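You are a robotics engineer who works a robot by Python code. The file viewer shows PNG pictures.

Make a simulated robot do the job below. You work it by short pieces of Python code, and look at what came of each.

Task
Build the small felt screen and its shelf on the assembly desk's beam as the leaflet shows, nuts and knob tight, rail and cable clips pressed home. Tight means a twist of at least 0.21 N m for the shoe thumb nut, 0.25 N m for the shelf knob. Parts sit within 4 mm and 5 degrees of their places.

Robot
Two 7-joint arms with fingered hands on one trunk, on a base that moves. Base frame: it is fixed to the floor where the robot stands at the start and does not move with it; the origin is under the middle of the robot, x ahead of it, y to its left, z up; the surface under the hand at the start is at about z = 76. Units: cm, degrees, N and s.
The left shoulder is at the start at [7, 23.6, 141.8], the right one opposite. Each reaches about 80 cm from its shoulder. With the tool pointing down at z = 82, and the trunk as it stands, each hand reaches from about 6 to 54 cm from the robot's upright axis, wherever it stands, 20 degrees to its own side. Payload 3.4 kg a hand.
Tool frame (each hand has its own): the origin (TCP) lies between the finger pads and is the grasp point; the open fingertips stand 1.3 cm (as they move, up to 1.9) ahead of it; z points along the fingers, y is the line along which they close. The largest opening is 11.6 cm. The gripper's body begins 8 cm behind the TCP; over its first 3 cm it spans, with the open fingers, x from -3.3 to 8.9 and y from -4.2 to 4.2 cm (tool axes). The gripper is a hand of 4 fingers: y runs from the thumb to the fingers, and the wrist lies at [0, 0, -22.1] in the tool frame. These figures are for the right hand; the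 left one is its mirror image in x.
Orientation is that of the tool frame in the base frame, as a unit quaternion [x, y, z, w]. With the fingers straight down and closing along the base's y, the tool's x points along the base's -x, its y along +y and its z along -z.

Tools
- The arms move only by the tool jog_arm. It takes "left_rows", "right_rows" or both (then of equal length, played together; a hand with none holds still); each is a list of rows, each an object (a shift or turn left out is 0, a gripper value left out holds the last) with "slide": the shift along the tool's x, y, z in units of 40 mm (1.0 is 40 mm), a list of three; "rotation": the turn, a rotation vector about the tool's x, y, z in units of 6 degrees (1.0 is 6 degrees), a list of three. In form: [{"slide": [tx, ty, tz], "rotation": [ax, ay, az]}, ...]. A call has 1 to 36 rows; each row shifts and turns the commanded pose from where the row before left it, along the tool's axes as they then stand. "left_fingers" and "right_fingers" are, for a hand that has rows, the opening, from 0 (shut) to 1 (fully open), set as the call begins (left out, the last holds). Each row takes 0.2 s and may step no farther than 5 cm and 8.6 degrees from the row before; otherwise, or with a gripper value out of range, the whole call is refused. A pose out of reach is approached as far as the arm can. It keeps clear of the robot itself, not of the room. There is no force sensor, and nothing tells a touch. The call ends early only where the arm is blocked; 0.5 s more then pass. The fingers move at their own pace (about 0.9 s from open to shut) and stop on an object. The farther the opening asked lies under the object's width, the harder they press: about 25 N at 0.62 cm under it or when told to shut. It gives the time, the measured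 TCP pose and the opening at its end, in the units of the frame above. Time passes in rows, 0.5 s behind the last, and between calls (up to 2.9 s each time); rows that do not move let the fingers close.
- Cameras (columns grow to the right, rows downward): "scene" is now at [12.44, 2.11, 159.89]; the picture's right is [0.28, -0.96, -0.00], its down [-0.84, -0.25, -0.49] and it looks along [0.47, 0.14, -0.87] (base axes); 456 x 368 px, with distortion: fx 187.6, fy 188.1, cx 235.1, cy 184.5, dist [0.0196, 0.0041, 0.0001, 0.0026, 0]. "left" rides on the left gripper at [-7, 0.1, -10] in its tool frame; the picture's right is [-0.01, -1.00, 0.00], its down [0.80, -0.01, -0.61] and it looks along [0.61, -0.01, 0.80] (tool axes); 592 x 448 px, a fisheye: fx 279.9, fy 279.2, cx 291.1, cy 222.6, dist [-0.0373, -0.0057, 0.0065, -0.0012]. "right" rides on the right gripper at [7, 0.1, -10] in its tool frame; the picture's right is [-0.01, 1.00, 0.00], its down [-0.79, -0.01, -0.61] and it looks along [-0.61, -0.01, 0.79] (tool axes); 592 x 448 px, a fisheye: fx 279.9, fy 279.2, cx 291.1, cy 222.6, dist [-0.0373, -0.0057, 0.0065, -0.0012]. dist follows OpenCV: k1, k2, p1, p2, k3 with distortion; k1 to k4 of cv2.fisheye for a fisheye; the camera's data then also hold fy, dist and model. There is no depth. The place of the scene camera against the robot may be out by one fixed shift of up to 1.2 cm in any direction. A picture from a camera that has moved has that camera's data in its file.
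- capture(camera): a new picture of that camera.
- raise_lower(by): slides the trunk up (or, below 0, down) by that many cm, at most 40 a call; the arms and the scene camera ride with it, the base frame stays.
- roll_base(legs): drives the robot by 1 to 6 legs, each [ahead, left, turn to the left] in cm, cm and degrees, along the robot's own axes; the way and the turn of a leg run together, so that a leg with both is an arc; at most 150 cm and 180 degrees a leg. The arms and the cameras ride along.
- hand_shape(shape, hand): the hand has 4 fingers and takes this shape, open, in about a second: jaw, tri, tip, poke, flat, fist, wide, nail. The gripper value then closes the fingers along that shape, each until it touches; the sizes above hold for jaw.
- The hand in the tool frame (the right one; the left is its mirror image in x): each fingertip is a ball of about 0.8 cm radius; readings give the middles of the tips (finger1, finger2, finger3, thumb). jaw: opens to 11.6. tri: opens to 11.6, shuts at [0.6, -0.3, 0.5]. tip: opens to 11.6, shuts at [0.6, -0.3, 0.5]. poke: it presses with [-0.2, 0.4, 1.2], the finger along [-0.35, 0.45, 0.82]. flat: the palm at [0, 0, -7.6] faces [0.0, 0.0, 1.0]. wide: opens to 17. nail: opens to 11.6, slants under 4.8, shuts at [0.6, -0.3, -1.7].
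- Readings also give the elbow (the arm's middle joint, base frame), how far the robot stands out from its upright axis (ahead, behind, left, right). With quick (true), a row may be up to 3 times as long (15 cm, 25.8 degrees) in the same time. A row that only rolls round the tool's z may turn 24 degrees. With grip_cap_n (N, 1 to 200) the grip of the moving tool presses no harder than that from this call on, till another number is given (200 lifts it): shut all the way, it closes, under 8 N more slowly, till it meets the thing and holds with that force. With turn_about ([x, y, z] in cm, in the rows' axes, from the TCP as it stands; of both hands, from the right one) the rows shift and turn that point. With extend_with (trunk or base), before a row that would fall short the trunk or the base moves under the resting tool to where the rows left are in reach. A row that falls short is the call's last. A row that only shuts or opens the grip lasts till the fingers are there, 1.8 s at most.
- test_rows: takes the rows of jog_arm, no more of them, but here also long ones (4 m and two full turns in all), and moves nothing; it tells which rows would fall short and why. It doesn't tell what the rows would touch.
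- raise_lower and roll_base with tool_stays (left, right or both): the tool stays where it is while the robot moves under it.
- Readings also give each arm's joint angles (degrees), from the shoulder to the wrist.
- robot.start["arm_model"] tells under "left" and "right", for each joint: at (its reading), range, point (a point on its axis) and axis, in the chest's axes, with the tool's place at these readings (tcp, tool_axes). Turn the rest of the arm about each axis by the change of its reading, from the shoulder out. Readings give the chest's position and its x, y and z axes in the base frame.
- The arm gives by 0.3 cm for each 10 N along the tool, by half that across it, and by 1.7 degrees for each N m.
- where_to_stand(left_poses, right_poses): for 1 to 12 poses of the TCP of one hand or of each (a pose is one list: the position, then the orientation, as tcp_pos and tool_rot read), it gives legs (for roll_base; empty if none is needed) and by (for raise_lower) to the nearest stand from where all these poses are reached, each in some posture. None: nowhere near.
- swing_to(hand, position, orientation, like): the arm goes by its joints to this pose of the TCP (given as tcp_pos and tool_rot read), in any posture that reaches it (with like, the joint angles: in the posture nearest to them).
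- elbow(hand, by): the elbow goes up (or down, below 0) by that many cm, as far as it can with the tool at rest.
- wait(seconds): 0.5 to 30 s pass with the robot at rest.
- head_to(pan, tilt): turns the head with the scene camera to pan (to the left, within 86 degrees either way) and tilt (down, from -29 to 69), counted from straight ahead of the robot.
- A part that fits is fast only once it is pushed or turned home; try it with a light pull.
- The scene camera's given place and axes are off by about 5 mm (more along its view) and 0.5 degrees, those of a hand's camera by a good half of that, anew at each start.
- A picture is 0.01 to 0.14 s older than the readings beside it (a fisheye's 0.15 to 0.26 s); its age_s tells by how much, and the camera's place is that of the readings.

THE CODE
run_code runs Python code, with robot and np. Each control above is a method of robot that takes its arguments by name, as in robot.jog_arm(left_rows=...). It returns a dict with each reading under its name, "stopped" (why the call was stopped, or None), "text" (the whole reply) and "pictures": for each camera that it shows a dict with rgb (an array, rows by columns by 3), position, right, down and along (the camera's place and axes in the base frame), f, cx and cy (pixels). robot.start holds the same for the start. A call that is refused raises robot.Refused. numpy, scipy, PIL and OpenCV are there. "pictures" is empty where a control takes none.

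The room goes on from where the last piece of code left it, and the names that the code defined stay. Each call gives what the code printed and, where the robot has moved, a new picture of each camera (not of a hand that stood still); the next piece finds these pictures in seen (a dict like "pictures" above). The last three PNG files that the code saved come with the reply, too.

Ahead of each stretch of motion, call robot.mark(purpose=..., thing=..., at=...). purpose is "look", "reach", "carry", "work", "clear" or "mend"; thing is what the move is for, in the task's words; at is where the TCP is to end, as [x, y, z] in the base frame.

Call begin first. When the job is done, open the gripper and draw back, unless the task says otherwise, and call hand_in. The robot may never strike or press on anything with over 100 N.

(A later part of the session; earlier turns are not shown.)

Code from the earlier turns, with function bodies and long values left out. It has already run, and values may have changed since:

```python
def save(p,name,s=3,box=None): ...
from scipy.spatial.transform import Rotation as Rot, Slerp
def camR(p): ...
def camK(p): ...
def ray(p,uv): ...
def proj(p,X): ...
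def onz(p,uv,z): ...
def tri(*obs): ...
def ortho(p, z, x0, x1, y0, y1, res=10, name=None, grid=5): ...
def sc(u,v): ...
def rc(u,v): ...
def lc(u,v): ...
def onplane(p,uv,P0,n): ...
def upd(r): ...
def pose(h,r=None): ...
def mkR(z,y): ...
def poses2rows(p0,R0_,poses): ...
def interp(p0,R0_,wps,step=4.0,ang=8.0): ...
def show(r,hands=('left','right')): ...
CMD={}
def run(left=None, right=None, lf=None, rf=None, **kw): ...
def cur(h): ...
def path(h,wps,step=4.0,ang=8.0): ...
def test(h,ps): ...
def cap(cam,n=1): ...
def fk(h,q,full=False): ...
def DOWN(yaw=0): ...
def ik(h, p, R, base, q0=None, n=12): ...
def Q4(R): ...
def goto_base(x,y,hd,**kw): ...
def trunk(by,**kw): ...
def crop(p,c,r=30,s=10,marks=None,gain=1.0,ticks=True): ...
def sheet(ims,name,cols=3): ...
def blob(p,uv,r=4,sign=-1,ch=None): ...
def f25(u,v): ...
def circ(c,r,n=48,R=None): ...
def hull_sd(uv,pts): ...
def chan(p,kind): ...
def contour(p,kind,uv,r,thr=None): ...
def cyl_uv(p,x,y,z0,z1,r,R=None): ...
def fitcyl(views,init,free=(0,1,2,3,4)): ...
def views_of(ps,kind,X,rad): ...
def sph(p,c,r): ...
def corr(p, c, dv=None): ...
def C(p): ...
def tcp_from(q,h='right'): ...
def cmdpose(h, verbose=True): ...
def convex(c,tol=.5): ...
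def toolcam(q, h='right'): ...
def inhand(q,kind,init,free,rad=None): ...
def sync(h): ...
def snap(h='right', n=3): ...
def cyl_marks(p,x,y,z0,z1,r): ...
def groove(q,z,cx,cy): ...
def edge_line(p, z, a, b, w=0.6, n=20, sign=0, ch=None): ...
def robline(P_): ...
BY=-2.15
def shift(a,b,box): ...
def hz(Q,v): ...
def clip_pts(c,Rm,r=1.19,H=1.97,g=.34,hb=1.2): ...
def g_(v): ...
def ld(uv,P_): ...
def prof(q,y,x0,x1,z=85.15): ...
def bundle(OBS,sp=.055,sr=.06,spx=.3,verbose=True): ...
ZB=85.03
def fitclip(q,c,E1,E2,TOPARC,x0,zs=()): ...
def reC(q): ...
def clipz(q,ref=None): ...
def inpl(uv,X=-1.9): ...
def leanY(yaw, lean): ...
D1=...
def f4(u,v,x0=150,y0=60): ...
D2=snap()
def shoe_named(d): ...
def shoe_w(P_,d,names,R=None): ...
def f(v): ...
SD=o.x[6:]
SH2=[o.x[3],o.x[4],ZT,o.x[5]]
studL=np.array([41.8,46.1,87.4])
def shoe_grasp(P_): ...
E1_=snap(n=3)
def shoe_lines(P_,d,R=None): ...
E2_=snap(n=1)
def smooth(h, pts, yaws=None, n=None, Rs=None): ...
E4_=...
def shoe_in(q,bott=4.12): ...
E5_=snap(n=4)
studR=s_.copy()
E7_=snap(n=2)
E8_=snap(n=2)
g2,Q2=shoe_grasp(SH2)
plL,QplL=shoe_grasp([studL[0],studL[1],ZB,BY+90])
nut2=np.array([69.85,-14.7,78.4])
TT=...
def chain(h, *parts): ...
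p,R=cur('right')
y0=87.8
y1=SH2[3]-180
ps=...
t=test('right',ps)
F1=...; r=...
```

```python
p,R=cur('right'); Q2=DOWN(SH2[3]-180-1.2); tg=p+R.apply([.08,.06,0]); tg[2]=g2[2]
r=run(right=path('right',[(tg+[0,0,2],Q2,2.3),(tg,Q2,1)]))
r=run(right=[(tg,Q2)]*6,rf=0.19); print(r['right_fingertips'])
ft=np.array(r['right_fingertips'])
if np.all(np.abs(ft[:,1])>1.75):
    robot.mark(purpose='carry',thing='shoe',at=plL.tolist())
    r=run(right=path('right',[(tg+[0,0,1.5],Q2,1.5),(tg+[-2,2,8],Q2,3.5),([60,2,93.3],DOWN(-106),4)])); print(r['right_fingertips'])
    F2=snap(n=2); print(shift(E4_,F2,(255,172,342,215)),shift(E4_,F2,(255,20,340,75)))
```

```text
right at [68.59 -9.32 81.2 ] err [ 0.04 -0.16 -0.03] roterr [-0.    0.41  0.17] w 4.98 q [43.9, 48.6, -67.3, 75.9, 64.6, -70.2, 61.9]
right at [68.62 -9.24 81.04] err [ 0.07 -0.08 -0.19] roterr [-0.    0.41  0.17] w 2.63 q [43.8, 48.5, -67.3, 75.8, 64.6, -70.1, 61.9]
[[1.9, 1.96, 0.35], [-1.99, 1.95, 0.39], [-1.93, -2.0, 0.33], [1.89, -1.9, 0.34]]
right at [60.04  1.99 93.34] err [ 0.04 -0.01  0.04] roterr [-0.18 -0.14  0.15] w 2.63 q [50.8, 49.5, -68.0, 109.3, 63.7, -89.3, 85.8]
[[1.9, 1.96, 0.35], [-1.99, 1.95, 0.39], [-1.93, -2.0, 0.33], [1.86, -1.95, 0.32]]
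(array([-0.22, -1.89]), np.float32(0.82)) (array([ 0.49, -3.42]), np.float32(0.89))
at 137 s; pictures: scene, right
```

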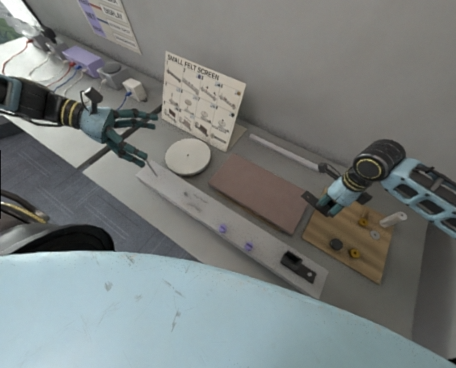

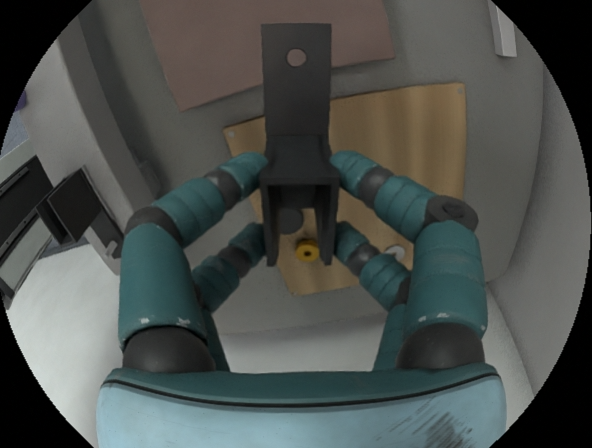

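```python
r=goto_base(13,19,26)
sync('right'); p,R=cur('right'); print(p)
hov=plL+[0,-.15,3.1]
ps=path('right',[([47,34,93.3],QplL,4.2),(hov+[0,0,.6],QplL,3),(hov,QplL,.6)])
t=test('right',ps+[(plL,QplL)])
if 'every row' in t:
    r=run(right=ps); print(r['right_elbow'])
    F3=snap(n=4)
    def shoe_in(q,bott=4.12,u0=(296,58)):
        z=q['tcp'][2]-bott
        u=blob(q,u0,12,1); h=onz(q,u,z+.28)
        L=edge_line(q,z+.55,*[(h+q['R'].apply([k,-1.56,0]))[:2] for k in(1.4,-3.3)],.3,14); Rr=edge_line(q,z+.55,*[(h+q['R'].apply([k,1.56,0]))[:2] for k in(1.4,-3.3)],.3,14)
        k,yaw,e=robline((L+Rr)/2); return h,-yaw,np.linalg.norm(L-Rr,axis=1).mean()
    print(shoe_in(F3),F3['tcp'])
    print('beam',robline(edge_line(F3,ZB,(37.1,40),(37.45,49),.5)),robline(edge_line(F3,ZB,(46.0,40),(46.35,49),.5)))
    sheet([crop(F3,(296,58),20,18,[(proj(F3,circ([studL[0],studL[1],87.35],.39,24)),(0,255,0))],2.0)],'a.png',1)
```

```text
t 138.7 stopped None
left [33.09, 66.31, 108.91] [0.351, 0.796, -0.197, 0.452] w 11.57 q [-16.6, 128.7, -33.8, 105.5, -155.3, -62.8, -47.3] elbow [5.2, 65.99, 143.34]
right [59.87, 19.94, 93.27] [0.737, 0.675, 0.0, 0.001] w 2.63 q [50.8, 49.5, -68.0, 109.1, 63.8, -89.3, 85.7] elbow [52.26, -9.86, 117.24]
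base [12.64, 18.94, 25.6] chest [13.15, 18.86, 128.85]
[59.78 20.   93.27]
10 every row is in reach
right at [41.53 39.58 92.48] err [-0.04 -0.13  0.15] roterr [0.17 0.16 0.21] w 2.63 q [51.2, 6.1, -78.9, 95.8, 51.9, -98.2, 110.7]
[49.1, 10.0, 111.93]
(array([41.78, 46.09, 88.57]), np.float64(-2.0314371724834874), np.float64(3.1935498818387384)) [41.55 39.64 92.41]
beam (array([ 0.04, 35.77]), np.float64(2.043612223546927), np.float64(0.013779741568161424)) (array([ 0.04, 44.53]), np.float64(2.1621494083490123), np.float64(0.012804394065602302))
at 141 s; pictures: scene, right, left, a.png
```

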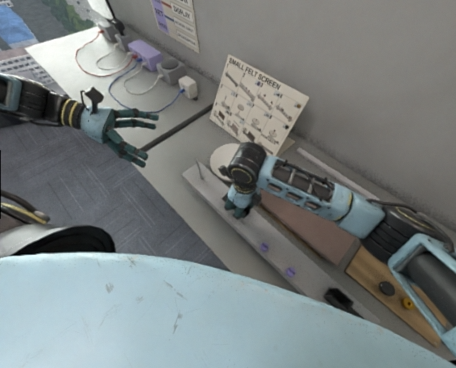

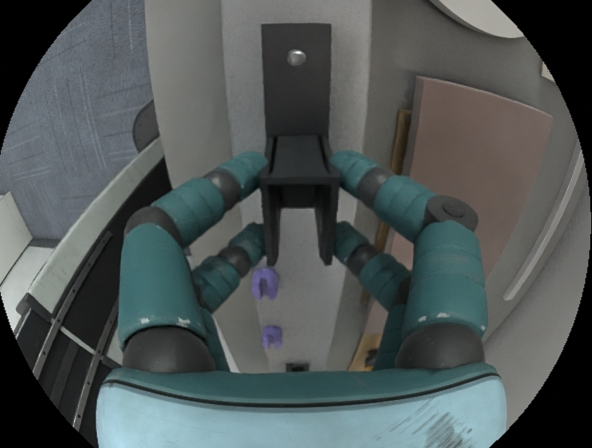

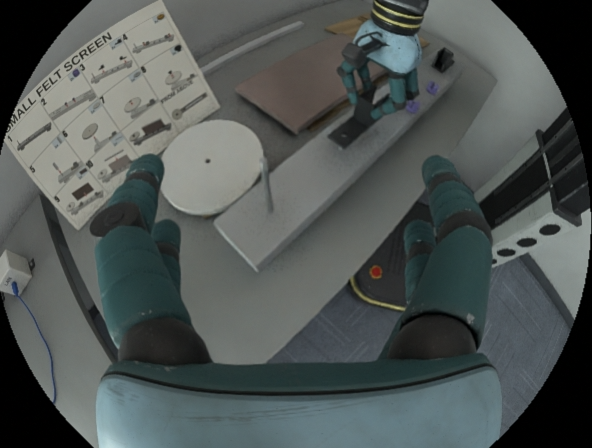

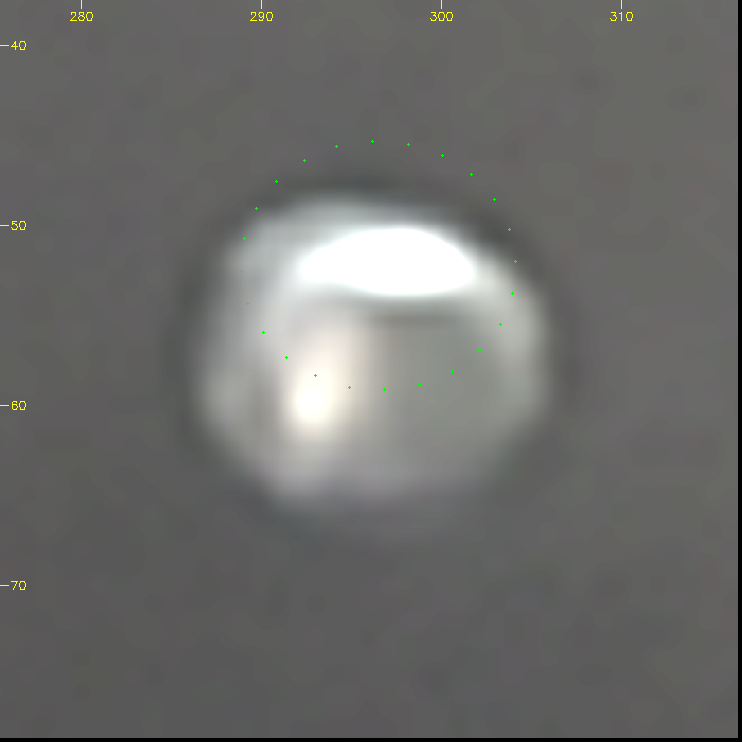

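```python
h=onz(F3,(296.3,57.6),F3['tcp'][2]-4.12+.28); s_=onz(F3,(297.3,57.7),87.35); print(h,s_); studL=s_.copy()
p,R=cur('right'); dR=Rot.from_euler('z',-.08,degrees=True); tg=p+np.r_[s_[:2]-h[:2],0]; Qs=dR*R
r=run(right=path('right',[(tg+[0,0,-.5],Qs,.3),(tg+[0,0,-1.4],Qs,.3),([tg[0],tg[1],89.8],Qs,.5)]))
F4=snap(n=2); s1=shift(F3,F4,(255,170,342,215))[0]; s2=shift(F3,F4,(255,16,340,34))[0]; print(F4['tcp'],s1,s2)
if max(np.abs(s1).max(),np.abs(s2).max())<1.2:
    r=run(right=path('right',[([tg[0],tg[1],89.1],Qs,.25)]))
    F5=snap(n=2); print(F5['tcp'],shift(F3,F5,(255,170,342,215)),shift(F3,F5,(255,16,340,34)))
    sheet([crop(F4,(296,140),130,3,None,2.0),crop(F5,(296,140),130,3,[(proj(F5,shoe_lines([studL[0],studL[1],ZB,BY+90],SD)),(0,255,0))],2.0)],'a.png',2)
```

```text
[41.76 45.86 88.57] [41.83 45.79 87.35]
right at [41.53 39.54 89.99] err [-0.1  -0.1   0.19] roterr [0.   0.16 0.45] w 2.67 q [50.3, 6.2, -81.5, 93.0, 50.8, -94.3, 109.9]
[41.6  39.61 89.9 ] [-0.58  0.42] [0.04 0.02]
right at [41.52 39.51 89.29] err [-0.11 -0.13  0.19] roterr [0.17 0.16 0.29] w 2.67 q [49.8, 6.2, -81.9, 92.3, 50.3, -93.4, 109.5]
[41.55 39.56 89.33] (array([-0.62,  0.55]), np.float32(0.95)) (array([-0.,  0.]), np.float32(0.99))
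at 144 s; pictures: scene, right, a.png
```

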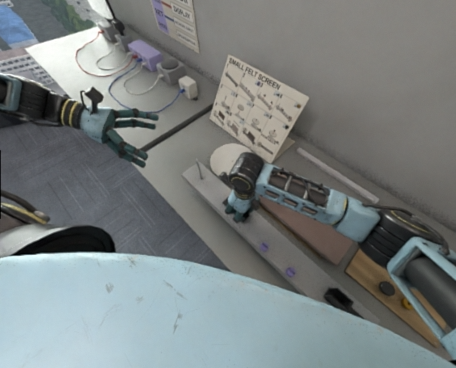

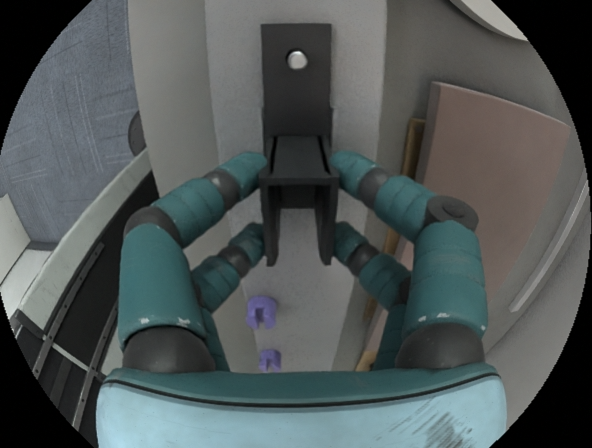

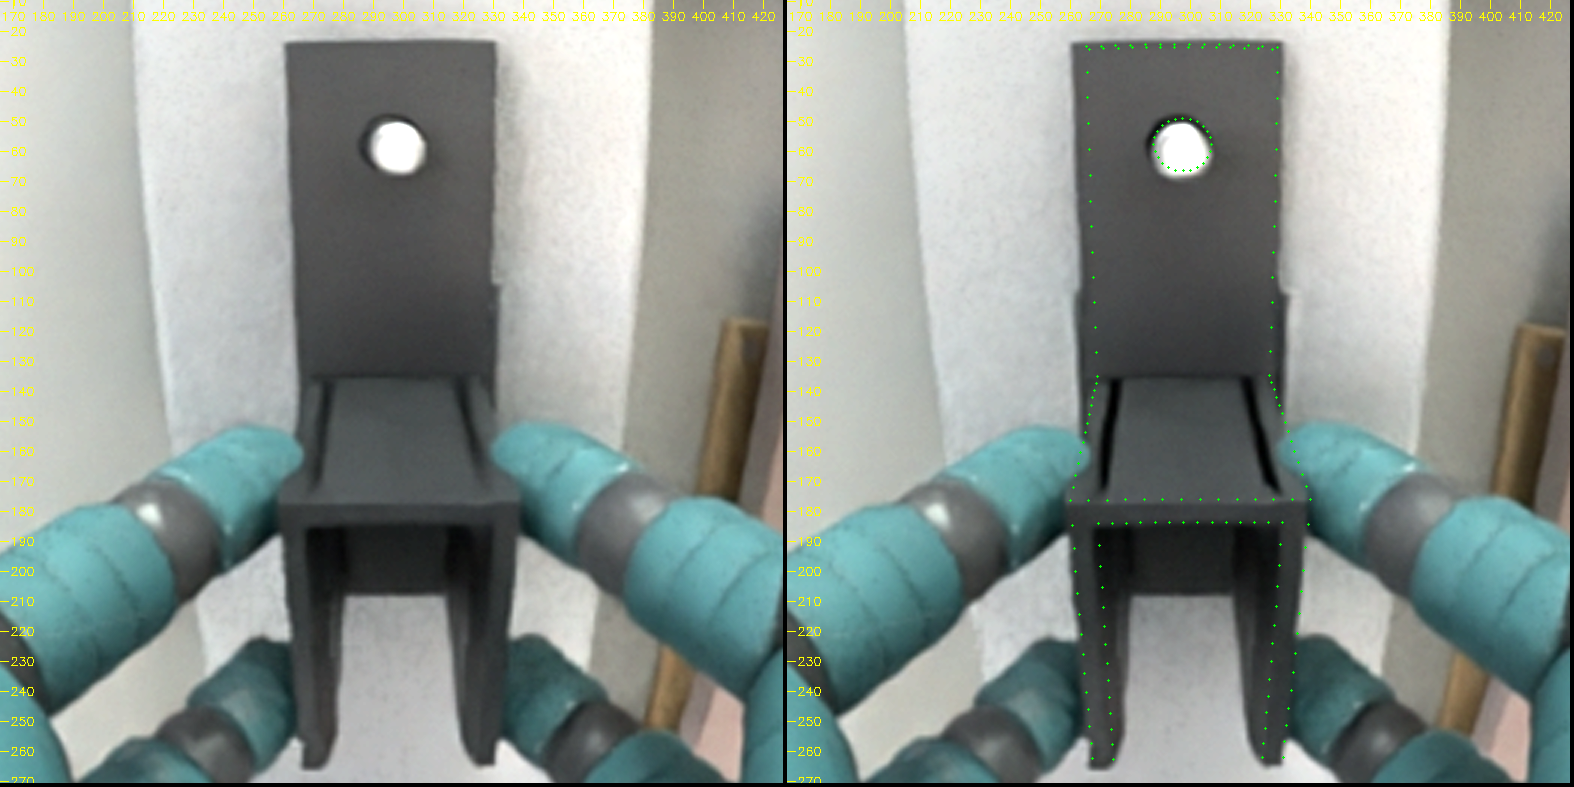

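```python
robot.mark(purpose='clear',thing='shoe',at=[41.6,39.6,94])
p,R=cur('right'); p=p+[0,0,-.1]
r=run(right=[(p,R)]*6,rf=0.43); print(r['right_fingertips'])
F6=snap(n=2); print(F6['tcp'])
sheet([crop(F6,(296,140),130,4,[(proj(F6,shoe_lines([studL[0],studL[1],ZB,BY+90],SD)),(0,255,0))],2.0)],'a.png',1)
v=[(q,convex(c)) for q,c in views_of([E1_,F1],'yellow',[69.85,-14.7,77.8],1.5)]; print('nut2',fitcyl(v,[69.85,-14.7,77.05,78.4,1.42]))
v=[(q,convex(c)) for q,c in views_of([E1_,E2_,D1,D2],'yellow',[56.76,-14.6,77.8],1.5)]; a,e=fitcyl(v,[56.76,-14.6,77.05,78.4,1.42]); print('nut1',a,e)
sheet([crop(q,proj(q,[56.76,-14.6,77.8]),34,7,[c,(cyl_uv(q,*a),(0,255,0))],1.6) for q,c in v],'b.png',2)
```

```text
right at [41.57 39.5  89.01] err [-0.06 -0.14  0.01] roterr [0.17 0.16 0.29] w 4.97 q [49.7, 6.3, -82.0, 92.2, 50.1, -93.1, 109.4]
[[1.92, 3.29, 0.41], [-1.92, 3.23, 0.41], [-1.91, -3.28, 0.39], [1.75, -3.24, 0.39]]
[41.61 39.63 89.02]
nut2 (array([ 69.93, -14.58,  77.6 ,  78.63,   1.45]), np.float64(0.634861177517941))
nut1 [ 56.82 -14.6   77.21  78.58   1.42] 1.4840988975639002
at 146 s; pictures: scene, right, a.png, b.png
```

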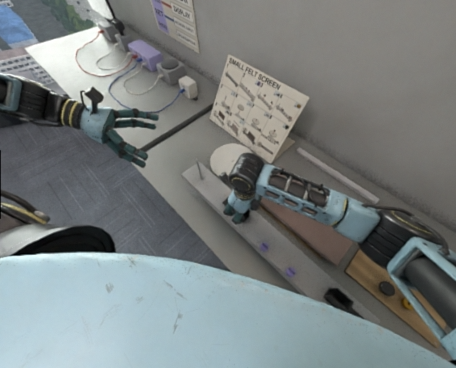

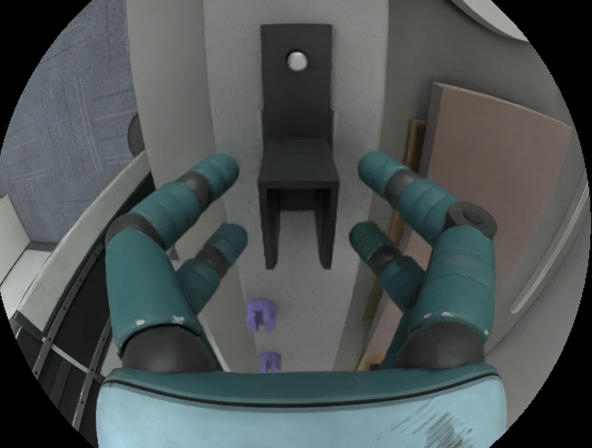

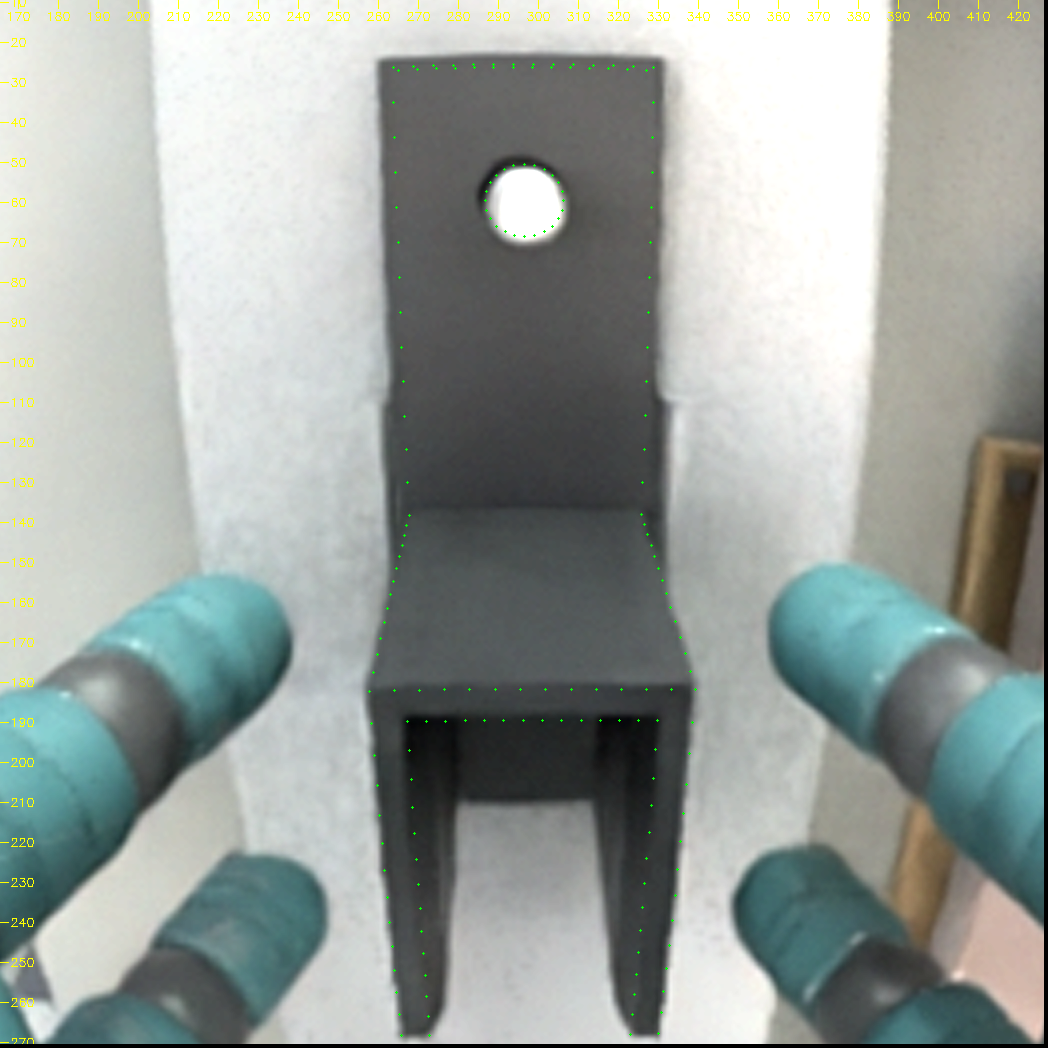

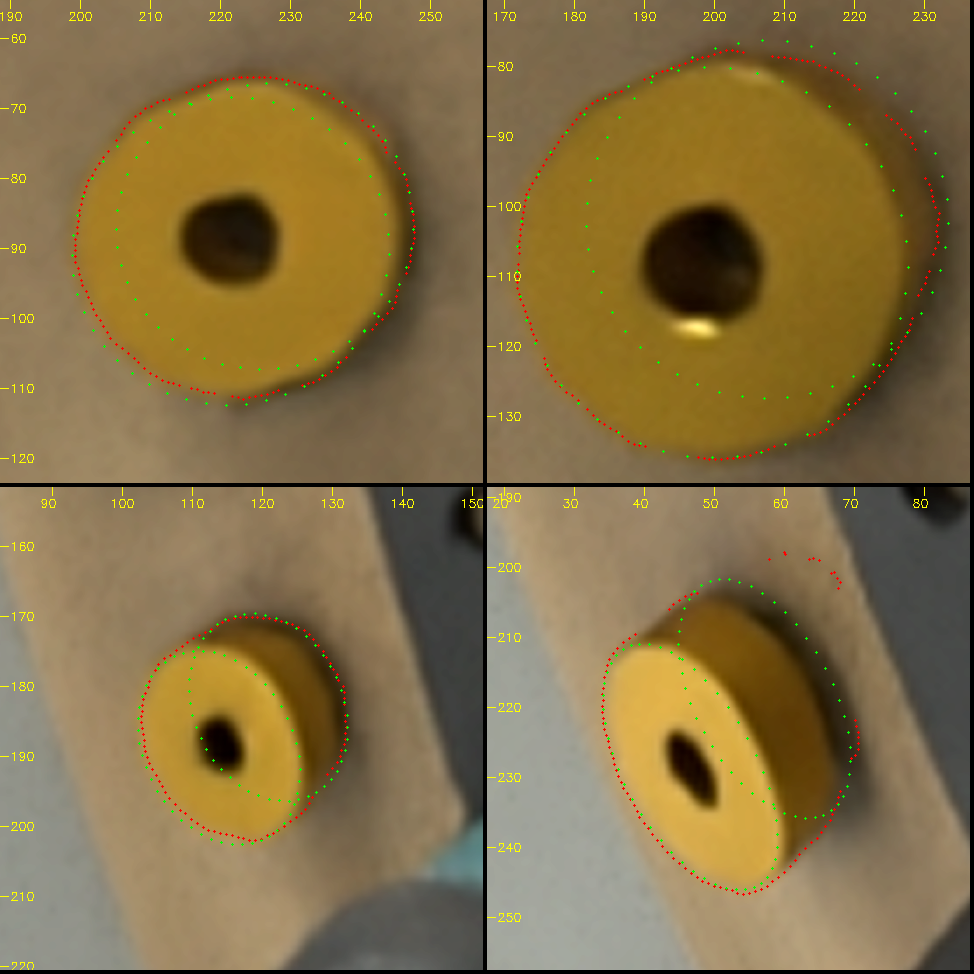

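```python
nut2=np.array([69.9,-14.65,78.5]); Qn=DOWN(-95)
robot.mark(purpose='reach',thing='thumb nut',at=[69.9,-14.65,78.65])
p,R=cur('right')
r=run(right=path('right',[(p+[0,0,3.8],R,2)]))
ps=smooth('right',[[50,27,92.5],[64,-4,87.5],[69.9,-14.65,82.3]],n=15,Rs=lambda t:DOWN(-92-3*t))
t=test('right',ps+[(np.array([69.9,-14.65,78.6]),Qn)])
if 'every row' in t:
    r=run(right=ps,rf=0.135); print(r['right_fingertips'])
    G1=snap(n=3); print(G1['tcp'])
    sheet([crop(G1,(310,185),80,6,[cyl_marks(G1,69.9,-14.65,77.5,78.5,1.41)],1.6)],'a.png',1)
```

```text
right at [41.65 39.59 92.85] err [ 0.02 -0.05  0.05] roterr [0.33 0.16 0.45] w 4.97 q [51.8, 6.4, -78.9, 96.5, 52.5, -98.4, 111.0]
16 every row is in reach
right at [ 69.95 -14.85  82.13] err [ 0.05 -0.2  -0.17] roterr [-0.08  0.08  0.06] w 1.46 q [35.6, 77.8, -71.5, 74.1, 89.0, -53.5, 25.6]
[[1.91, 1.62, 0.5], [-1.85, 1.49, 0.47], [-1.92, -1.58, 0.48], [1.78, -1.68, 0.43]]
[ 69.92 -14.67  82.24]
at 151 s; pictures: scene, right, a.png
```

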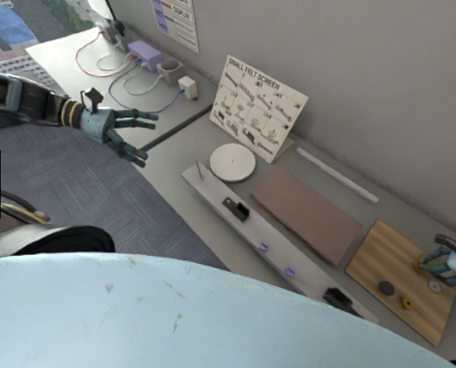

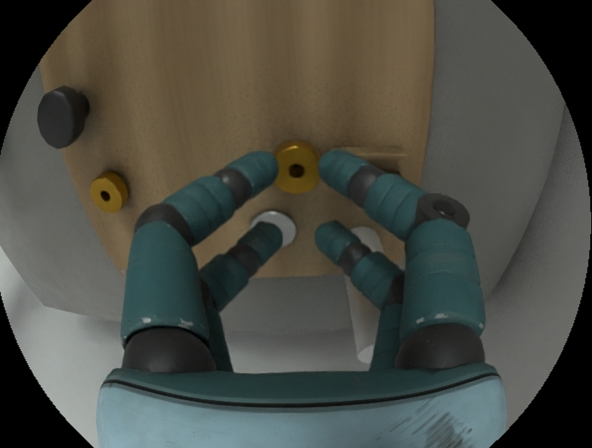

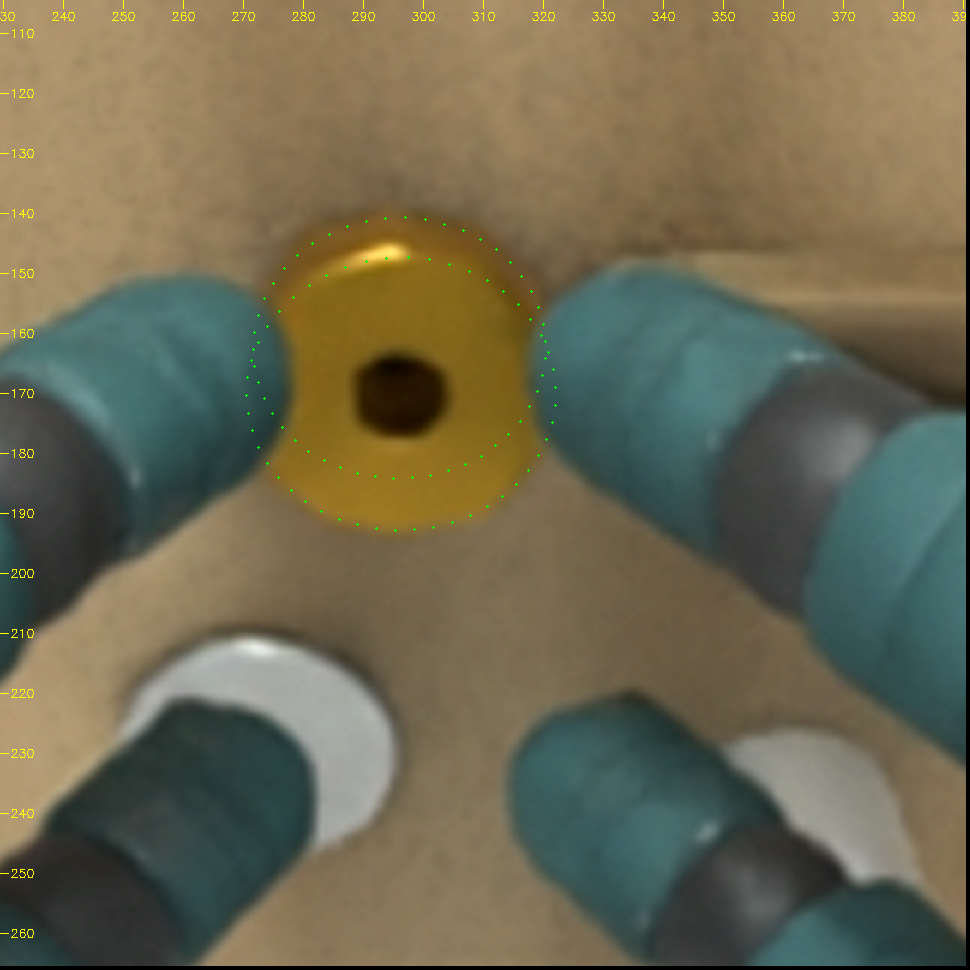

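```python
tg=np.array([69.88,-14.62,78.65])
r=run(right=path('right',[(tg+[0,0,1.4],Qn,1.2),(tg,Qn,.7)])); print(r['right_fingertips'])
G2=snap(n=2); u=blob(G2,(297,205),10,-1); hz_=onz(G2,u,78.5); print(G2['tcp'],hz_)
if np.linalg.norm((hz_-G2['tcp'])[:2])<.2:
    r=run(right=[(tg,Qn)]*8,rf=0.0,grip_cap_n=7); print(r['right_fingertips'])
G3=snap(n=2)
sheet([crop(G2,(298,205),60,6,[u],1.8),crop(G3,(298,205),60,6,None,1.8)],'a.png',2)
```

```text
right at [ 69.83 -14.63  78.56] err [-0.05 -0.01 -0.09] roterr [-0.08  0.08  0.06] w 1.46 q [33.7, 71.9, -71.8, 66.7, 89.2, -50.7, 23.0]
[[1.91, 1.62, 0.5], [-1.85, 1.49, 0.47], [-1.92, -1.58, 0.48], [1.78, -1.68, 0.43]]
[ 69.85 -14.6   78.64] [ 69.84 -14.5   78.5 ]
right at [ 69.83 -14.61  78.55] err [-0.05  0.01 -0.1 ] roterr [-0.08  0.08  0.06] w 0.0 q [33.7, 71.9, -71.9, 66.8, 89.1, -50.6, 23.1]
[[1.88, 0.28, 0.42], [-1.86, 0.19, 0.41], [-1.85, -0.38, 0.29], [2.02, -0.22, 0.37]]
at 155 s; pictures: scene, right, a.png
```

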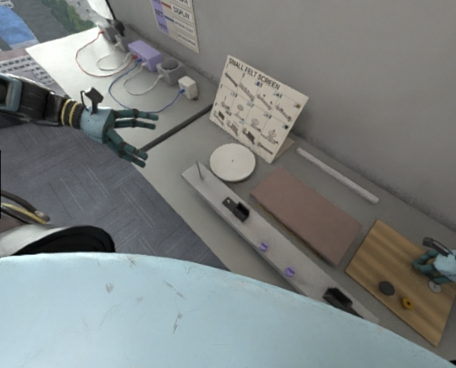

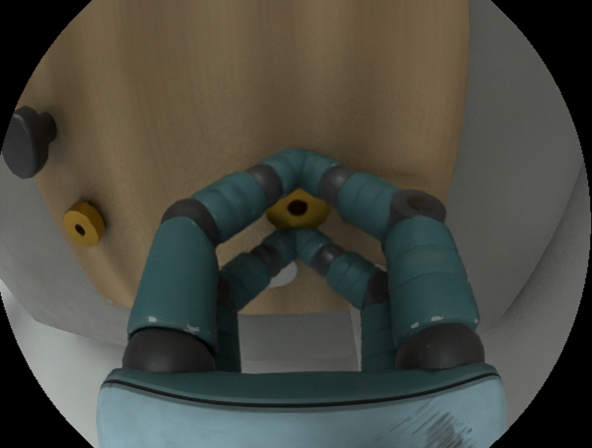

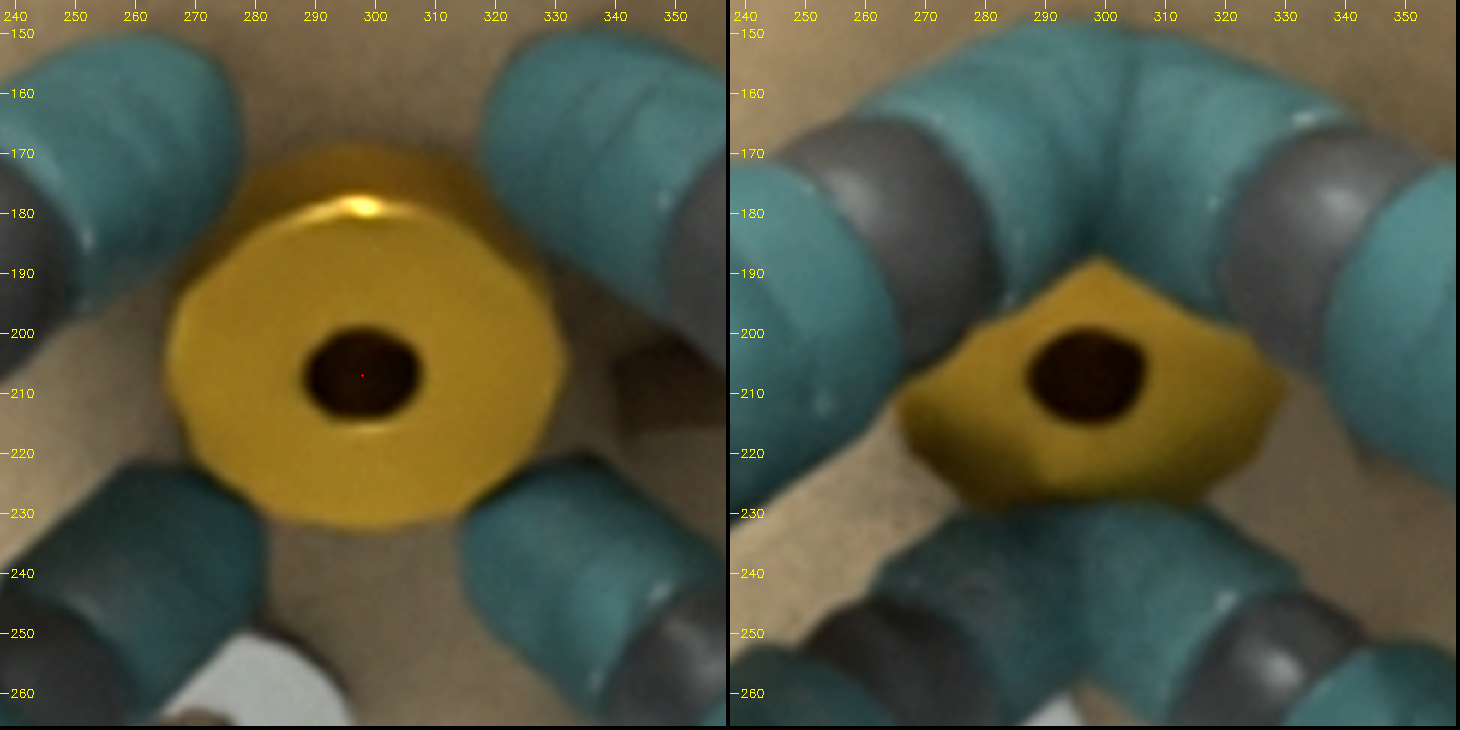

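```python
robot.mark(purpose='carry',thing='thumb nut',at=[41.83,45.8,88.6])
r=run(right=path('right',[(tg+[0,0,1.6],Qn,.8),(tg+[-.5,1,4],Qn,2.5)])); print(r['right_fingertips'])
G4=snap(n=2); print(blob(G4,(297,207),10,-1),blob(G3,(297,207),10,-1))
sheet([crop(G3,(298,205),60,6,None,1.8),crop(G4,(298,205),60,6,None,1.8)],'a.png',2)
```

```text
right at [ 69.44 -13.54  82.53] err [ 0.06  0.08 -0.12] roterr [-0.25 -0.07  0.06] w 0.0 q [35.0, 78.6, -70.6, 77.7, 87.1, -53.9, 28.9]
[[1.87, 0.45, 0.43], [-1.86, 0.19, 0.41], [-1.94, -0.37, 0.42], [2.1, -0.24, 0.36]]
[297.23 207.64] [297.24 207.53]
at 156 s; pictures: scene, right, a.png
```

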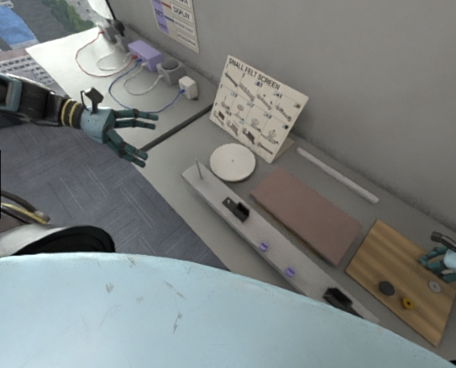

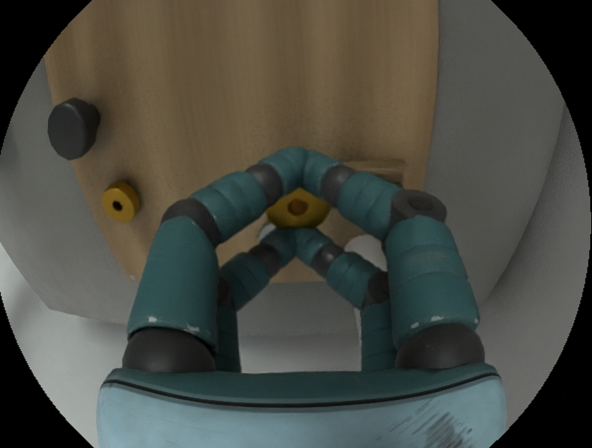

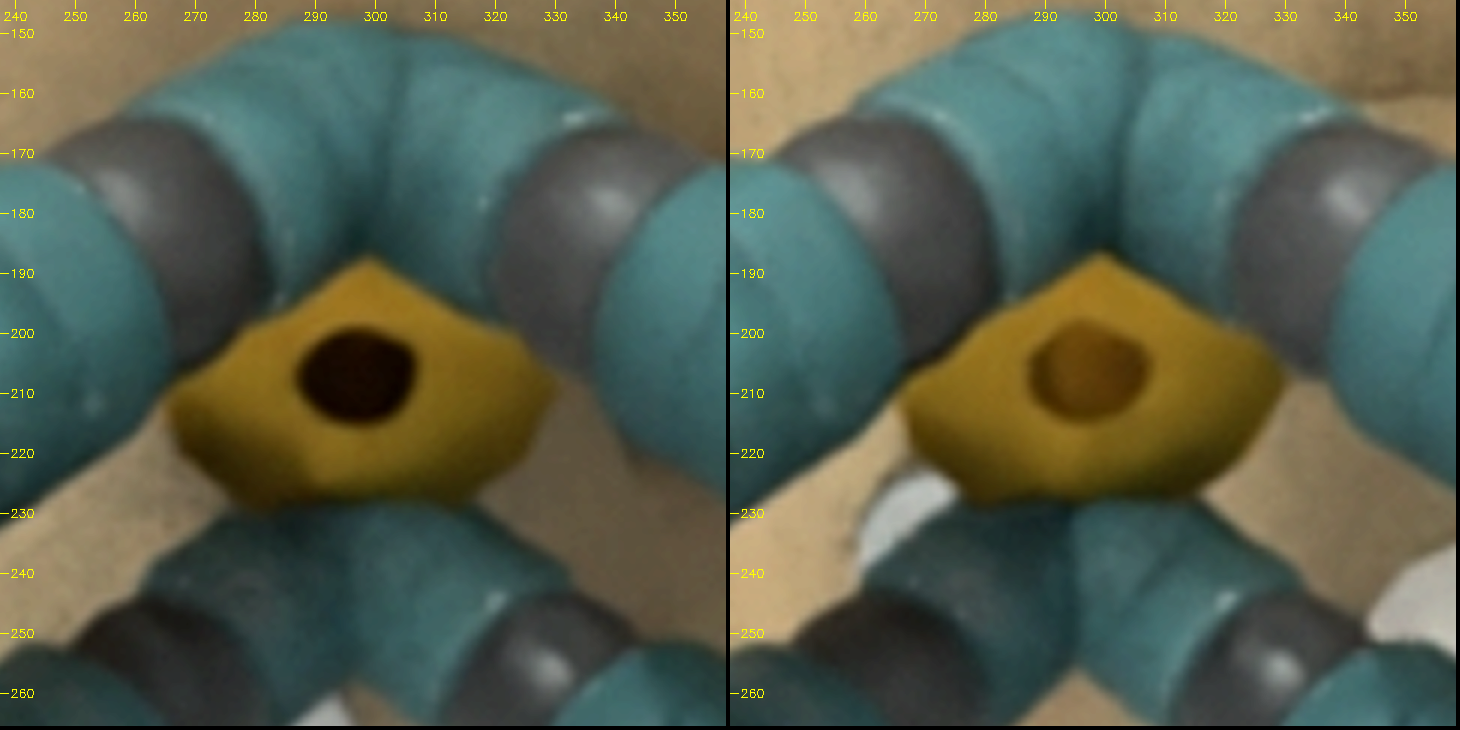

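```python
for q in (F4,F5,F6):
    c=contour(q,'gray',(297,60),14); cc=(c.min(0)+c.max(0))/2; print(cc,onz(q,cc,87.3))
ps=smooth('right',[[62,0,89],[49,30,93],[42.2,43.2,92.6]],n=16,Rs=lambda t:DOWN(-95+20*t))
t=test('right',ps+[(np.array([41.8,45.8,89.3]),DOWN(-67)),(np.array([41.8,45.8,87]),DOWN(-67)),(np.array([41.8,45.8,87]),DOWN(-120))])
if 'every row' in t:
    r=run(right=ps); print(r['right_fingertips'])
    G5=snap(n=4); print(G5['tcp'])
    sheet([crop(G5,proj(G5,studL),24,12,[cyl_marks(G5,studL[0],studL[1],85.6,87.3,.39)],1.6),crop(G5,(298,205),36,8,None,1.8)],'a.png',2)
```

```text
[298.25  58.67] [41.86 45.86 87.3 ]
[297.58  59.42] [41.8 45.8 87.3]
[297.42  60.67] [41.84 45.84 87.3 ]
19 every row is in reach
right at [42.1  43.32 92.69] err [-0.1   0.12  0.09] roterr [ 0.25 -0.05  0.11] w 0.0 q [55.0, -0.5, -79.9, 85.7, 53.8, -95.6, 91.8]
[[1.87, 0.45, 0.43], [-1.9, 0.14, 0.3], [-1.9, -0.53, 0.38], [2.14, -0.1, 0.3]]
[42.15 43.26 92.68]
at 160 s; pictures: scene, right, a.png
```

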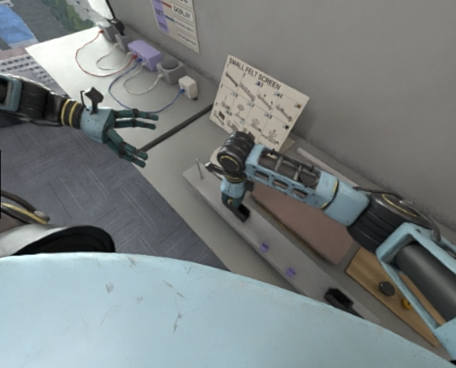

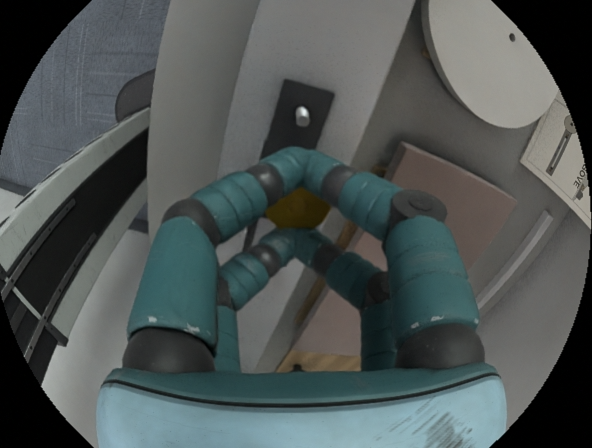

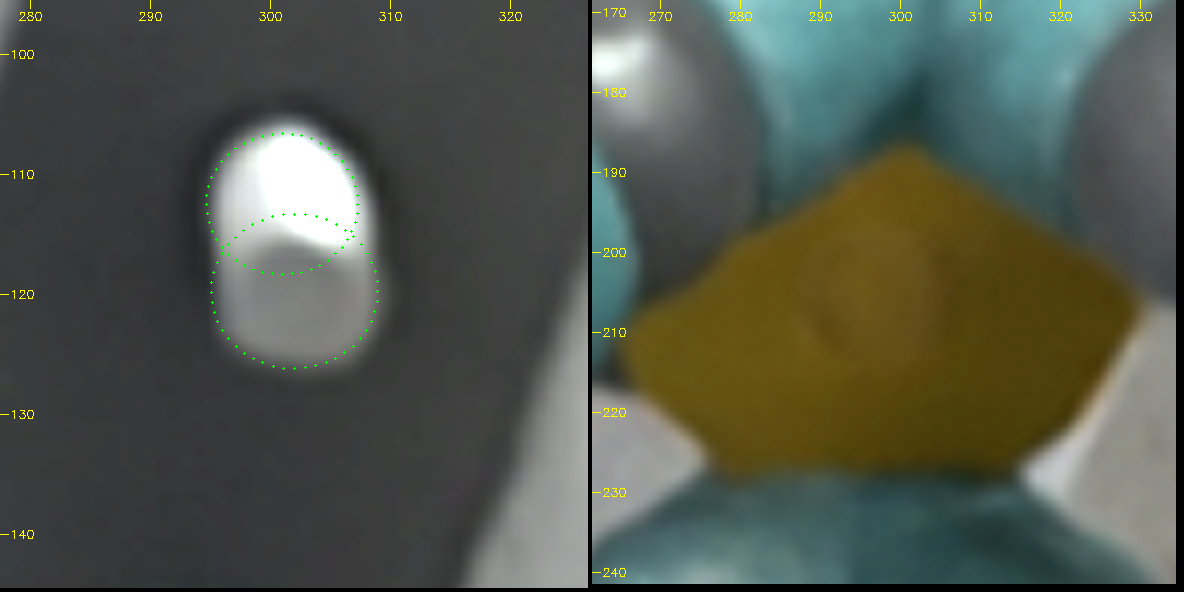

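```python
t=toolcam(G3['raw'])
print('closed',[inpl(u).tolist() for u in [(338,186),(419,212),(262,183),(186,222)]])
t=toolcam(G2['raw']); print('w1.5',[inpl(u).tolist() for u in [(365,185),(440,216),(232,184),(160,225)]])
def finger_spheres(ty):
    # chain for a tip at y=ty (hand frame, Z up)
    k=ty-.25; P_=np.array([[ty,-.45],[1.55+.72*k,.8+.15*k],[3.85+.55*k,2.85+.22*k],[2.7,7.8]]); rad=[.8,.87,1.0,1.25]; S=[]
    for i in range(3):
        for s in np.linspace(0,1,7): S.append([*(P_[i]+(P_[i+1]-P_[i])*s),rad[i]+(rad[i+1]-rad[i])*s])
    return np.array([[sx*1.9,sy*a,b,c] for a,b,c in S for sx in(1,-1) for sy in(1,-1)])
def block_clear(th,z,ty):
    S=finger_spheres(ty); P_=Rot.from_euler('z',th,degrees=True).apply(S[:,:3])+[0,0,z]
    lo=np.array([-8.46,-1.46,ZB]);hi=np.array([-4.03,1.46,ZB+5.26]); return (np.linalg.norm(P_-np.clip(P_,lo,hi),axis=1)-S[:,3]).min()
for ty in (.25,1.0,1.55):
    print('tip y',ty)
    for z in (89,88.5,88,87.5,87.15): print('  ',z,[round(block_clear(th,z,ty),2) for th in (20,25,30,35,40,45,60,75,90)])
```

```text
closed [[-1.9, 1.43, 1.14], [-1.9, 4.05, 2.8], [-1.9, -1.37, 0.88], [-1.9, -3.63, 3.25]]
w1.5 [[-1.9, 2.48, 1.05], [-1.9, 4.81, 3.03], [-1.9, -2.52, 0.9], [-1.9, -4.54, 3.4]]
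tip y 0.25
   89 [np.float64(0.55), np.float64(0.36), np.float64(0.23), np.float64(0.13), np.float64(0.06), np.float64(0.01), np.float64(-0.02), np.float64(0.08), np.float64(0.41)]
   88.5 [np.float64(0.45), np.float64(0.24), np.float64(0.0), np.float64(-0.16), np.float64(-0.25), np.float64(-0.33), np.float64(-0.4), np.float64(-0.28), np.float64(0.04)]
   88 [np.float64(0.45), np.float64(0.18), np.float64(-0.07), np.float64(-0.37), np.float64(-0.57), np.float64(-0.66), np.float64(-0.75), np.float64(-0.69), np.float64(-0.27)]
   87.5 [np.float64(0.45), np.float64(0.18), np.float64(-0.1), np.float64(-0.41), np.float64(-0.71), np.float64(-0.94), np.float64(-0.94), np.float64(-0.94), np.float64(-0.52)]
   87.15 [np.float64(0.45), np.float64(0.18), np.float64(-0.1), np.float64(-0.41), np.float64(-0.71), np.float64(-1.0), np.float64(-1.0), np.float64(-1.0), np.float64(-0.52)]
tip y 1.0
   89 [np.float64(0.51), np.float64(0.29), np.float64(0.12), np.float64(0.0), np.float64(-0.08), np.float64(-0.15), np.float64(-0.19), np.float64(-0.11), np.float64(0.24)]
   88.5 [np.float64(0.48), np.float64(0.22), np.float64(-0.05), np.float64(-0.26), np.float64(-0.37), np.float64(-0.46), np.float64(-0.56), np.float64(-0.43), np.float64(-0.11)]
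   88 [np.float64(0.48), np.float64(0.21), np.float64(-0.07), np.float64(-0.39), np.float64(-0.65), np.float64(-0.77), np.float64(-0.93), np.float64(-0.83), np.float64(-0.39)]
   87.5 [np.float64(0.48), np.float64(0.21), np.float64(-0.07), np.float64(-0.39), np.float64(-0.66), np.float64(-0.98), np.float64(-0.98), np.float64(-0.98), np.float64(-0.52)]
   87.15 [np.float64(0.48), np.float64(0.21), np.float64(-0.07), np.float64(-0.39), np.float64(-0.66), np.float64(-0.98), np.float64(-1.0), np.float64(-1.0), np.float64(-0.56)]
tip y 1.55
   89 [np.float64(0.5), np.float64(0.26), np.float64(0.05), np.float64(-0.14), np.float64(-0.24), np.float64(-0.31), np.float64(-0.38), np.float64(-0.29), np.float64(0.09)]
   88.5 [np.float64(0.5), np.float64(0.23), np.float64(-0.05), np.float64(-0.31), np.float64(-0.52), np.float64(-0.6), np.float64(-0.66), np.float64(-0.63), np.float64(-0.21)]
   88 [np.float64(0.5), np.float64(0.23), np.float64(-0.05), np.float64(-0.37), np.float64(-0.63), np.float64(-0.82), np.float64(-0.91), np.float64(-0.82), np.float64(-0.47)]
   87.5 [np.float64(0.5), np.float64(0.23), np.float64(-0.05), np.float64(-0.37), np.float64(-0.66), np.float64(-0.96), np.float64(-0.98), np.float64(-0.98), np.float64(-0.54)]
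   87.15 [np.float64(0.5), np.float64(0.23), np.float64(-0.05), np.float64(-0.37), np.float64(-0.66), np.float64(-0.96), np.float64(-1.0), np.float64(-1.0), np.float64(-0.56)]
at 160 s; pictures: none, as the robot has not moved
```

```python
studL=np.array([41.84,45.79,87.35]); YL=BY-90
errv=G5['tcp']-cur('right')[0]; print(errv)
NOFF=np.array([.11,-.04,0])
def at_stud(S,yaw,z,off=None,bias=(0,0,0)):
    Q=DOWN(yaw); return (np.r_[S[:2],z]-Q.apply(NOFF if off is None else off)-np.array(bias),Q)
bias=np.r_[errv[:2]*.7,0]
ps=path('right',[(*at_stud(studL,YL+26,91.8,bias=bias),2),(*at_stud(studL,YL+26,89.4,bias=bias),1.2),(*at_stud(studL,YL+26,88.55,bias=bias),.22)])
r=run(right=ps); print(r['right_fingertips'])
G6=snap(n=3); print(G6['tcp'],shift(G5,G6,(262,195,332,232)))
sheet([crop(G5,(298,205),45,8,None,1.8),crop(G6,(298,205),45,8,[(proj(G6,circ([studL[0],studL[1],88.8],1.41)),(0,255,0))],1.8)],'a.png',2)
```

```text
[-0.05  0.06  0.08]
right at [41.93 45.66 88.61] err [-0.03 -0.    0.06] roterr [-0.16 -0.03 -0.02] w 0.0 q [53.8, -6.4, -83.3, 72.8, 52.5, -88.8, 79.4]
[[2.0, 0.54, 0.4], [-1.89, 0.02, 0.2], [-1.91, -0.66, 0.46], [2.04, -0.08, 0.3]]
[41.9  45.69 88.58] (array([ 0.  , -0.36]), np.float32(0.51))
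at 162 s; pictures: scene, right, a.png
```

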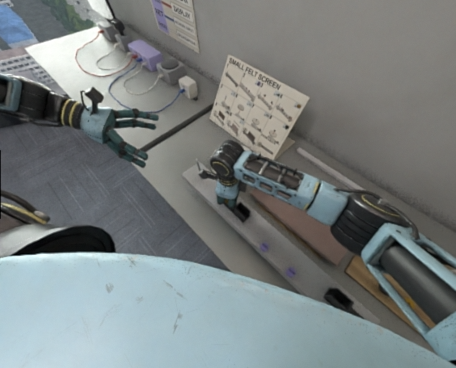

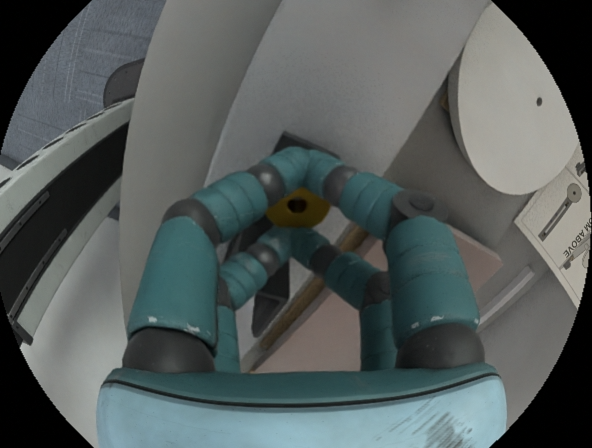

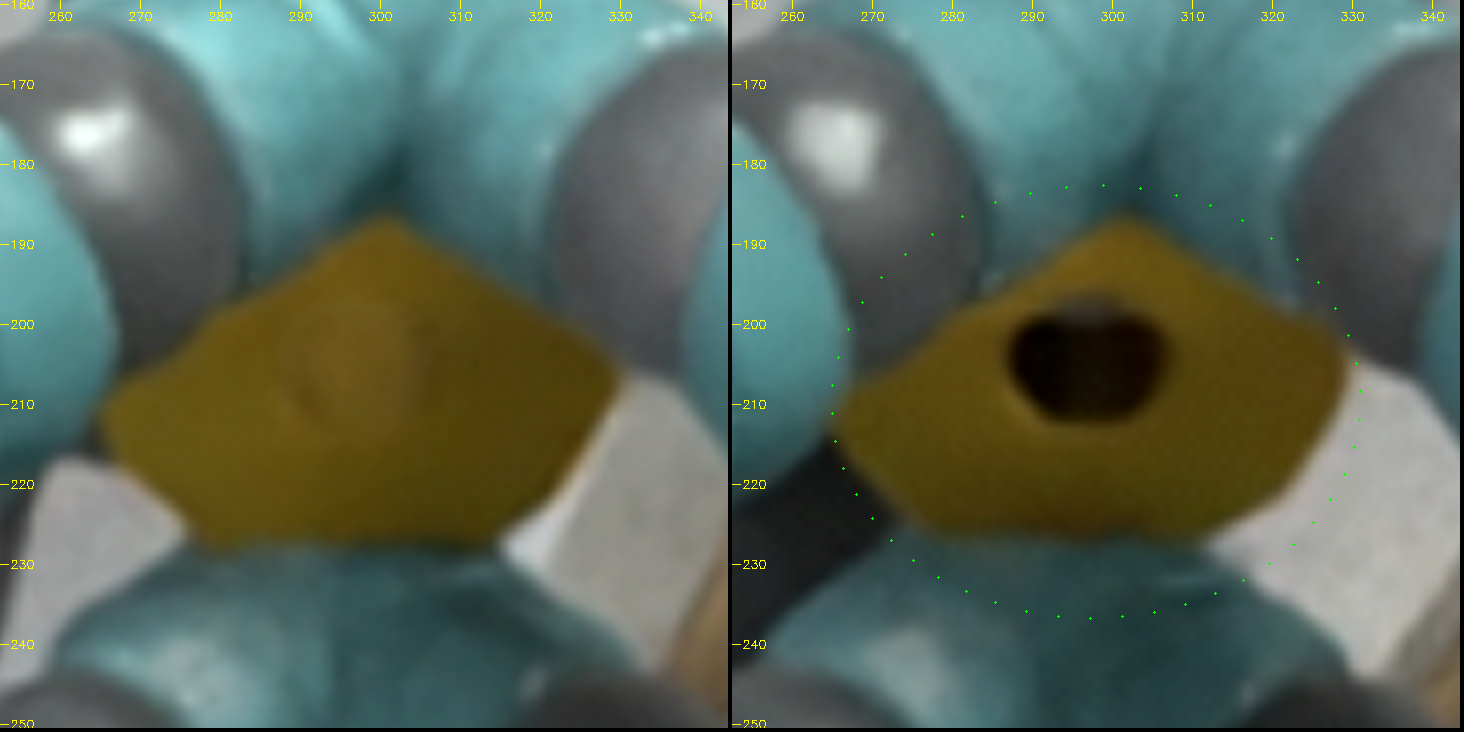

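```python
r=run(right=path('right',[(*at_stud(studL,YL+26,88.0,bias=bias),.2)])); print(r['right_fingertips'])
G7=snap(n=2); print(G7['tcp'],shift(G6,G7,(262,208,332,232)))
sheet([crop(G6,(298,205),45,8,None,1.8),crop(G7,(298,205),45,8,None,1.8)],'a.png',2)
```

```text
right at [41.95 45.56 88.35] err [-0.01 -0.1   0.35] roterr [-0.32 -0.07 -0.02] w 0.0 q [53.6, -6.7, -83.4, 72.0, 52.3, -88.5, 79.1]
[[2.0, 0.54, 0.4], [-1.89, 0.02, 0.2], [-1.95, -0.83, 0.42], [2.04, -0.08, 0.3]]
[41.94 45.59 88.31] (array([-1.34, -1.95]), np.float32(0.88))
at 163 s; pictures: scene, a.png
```

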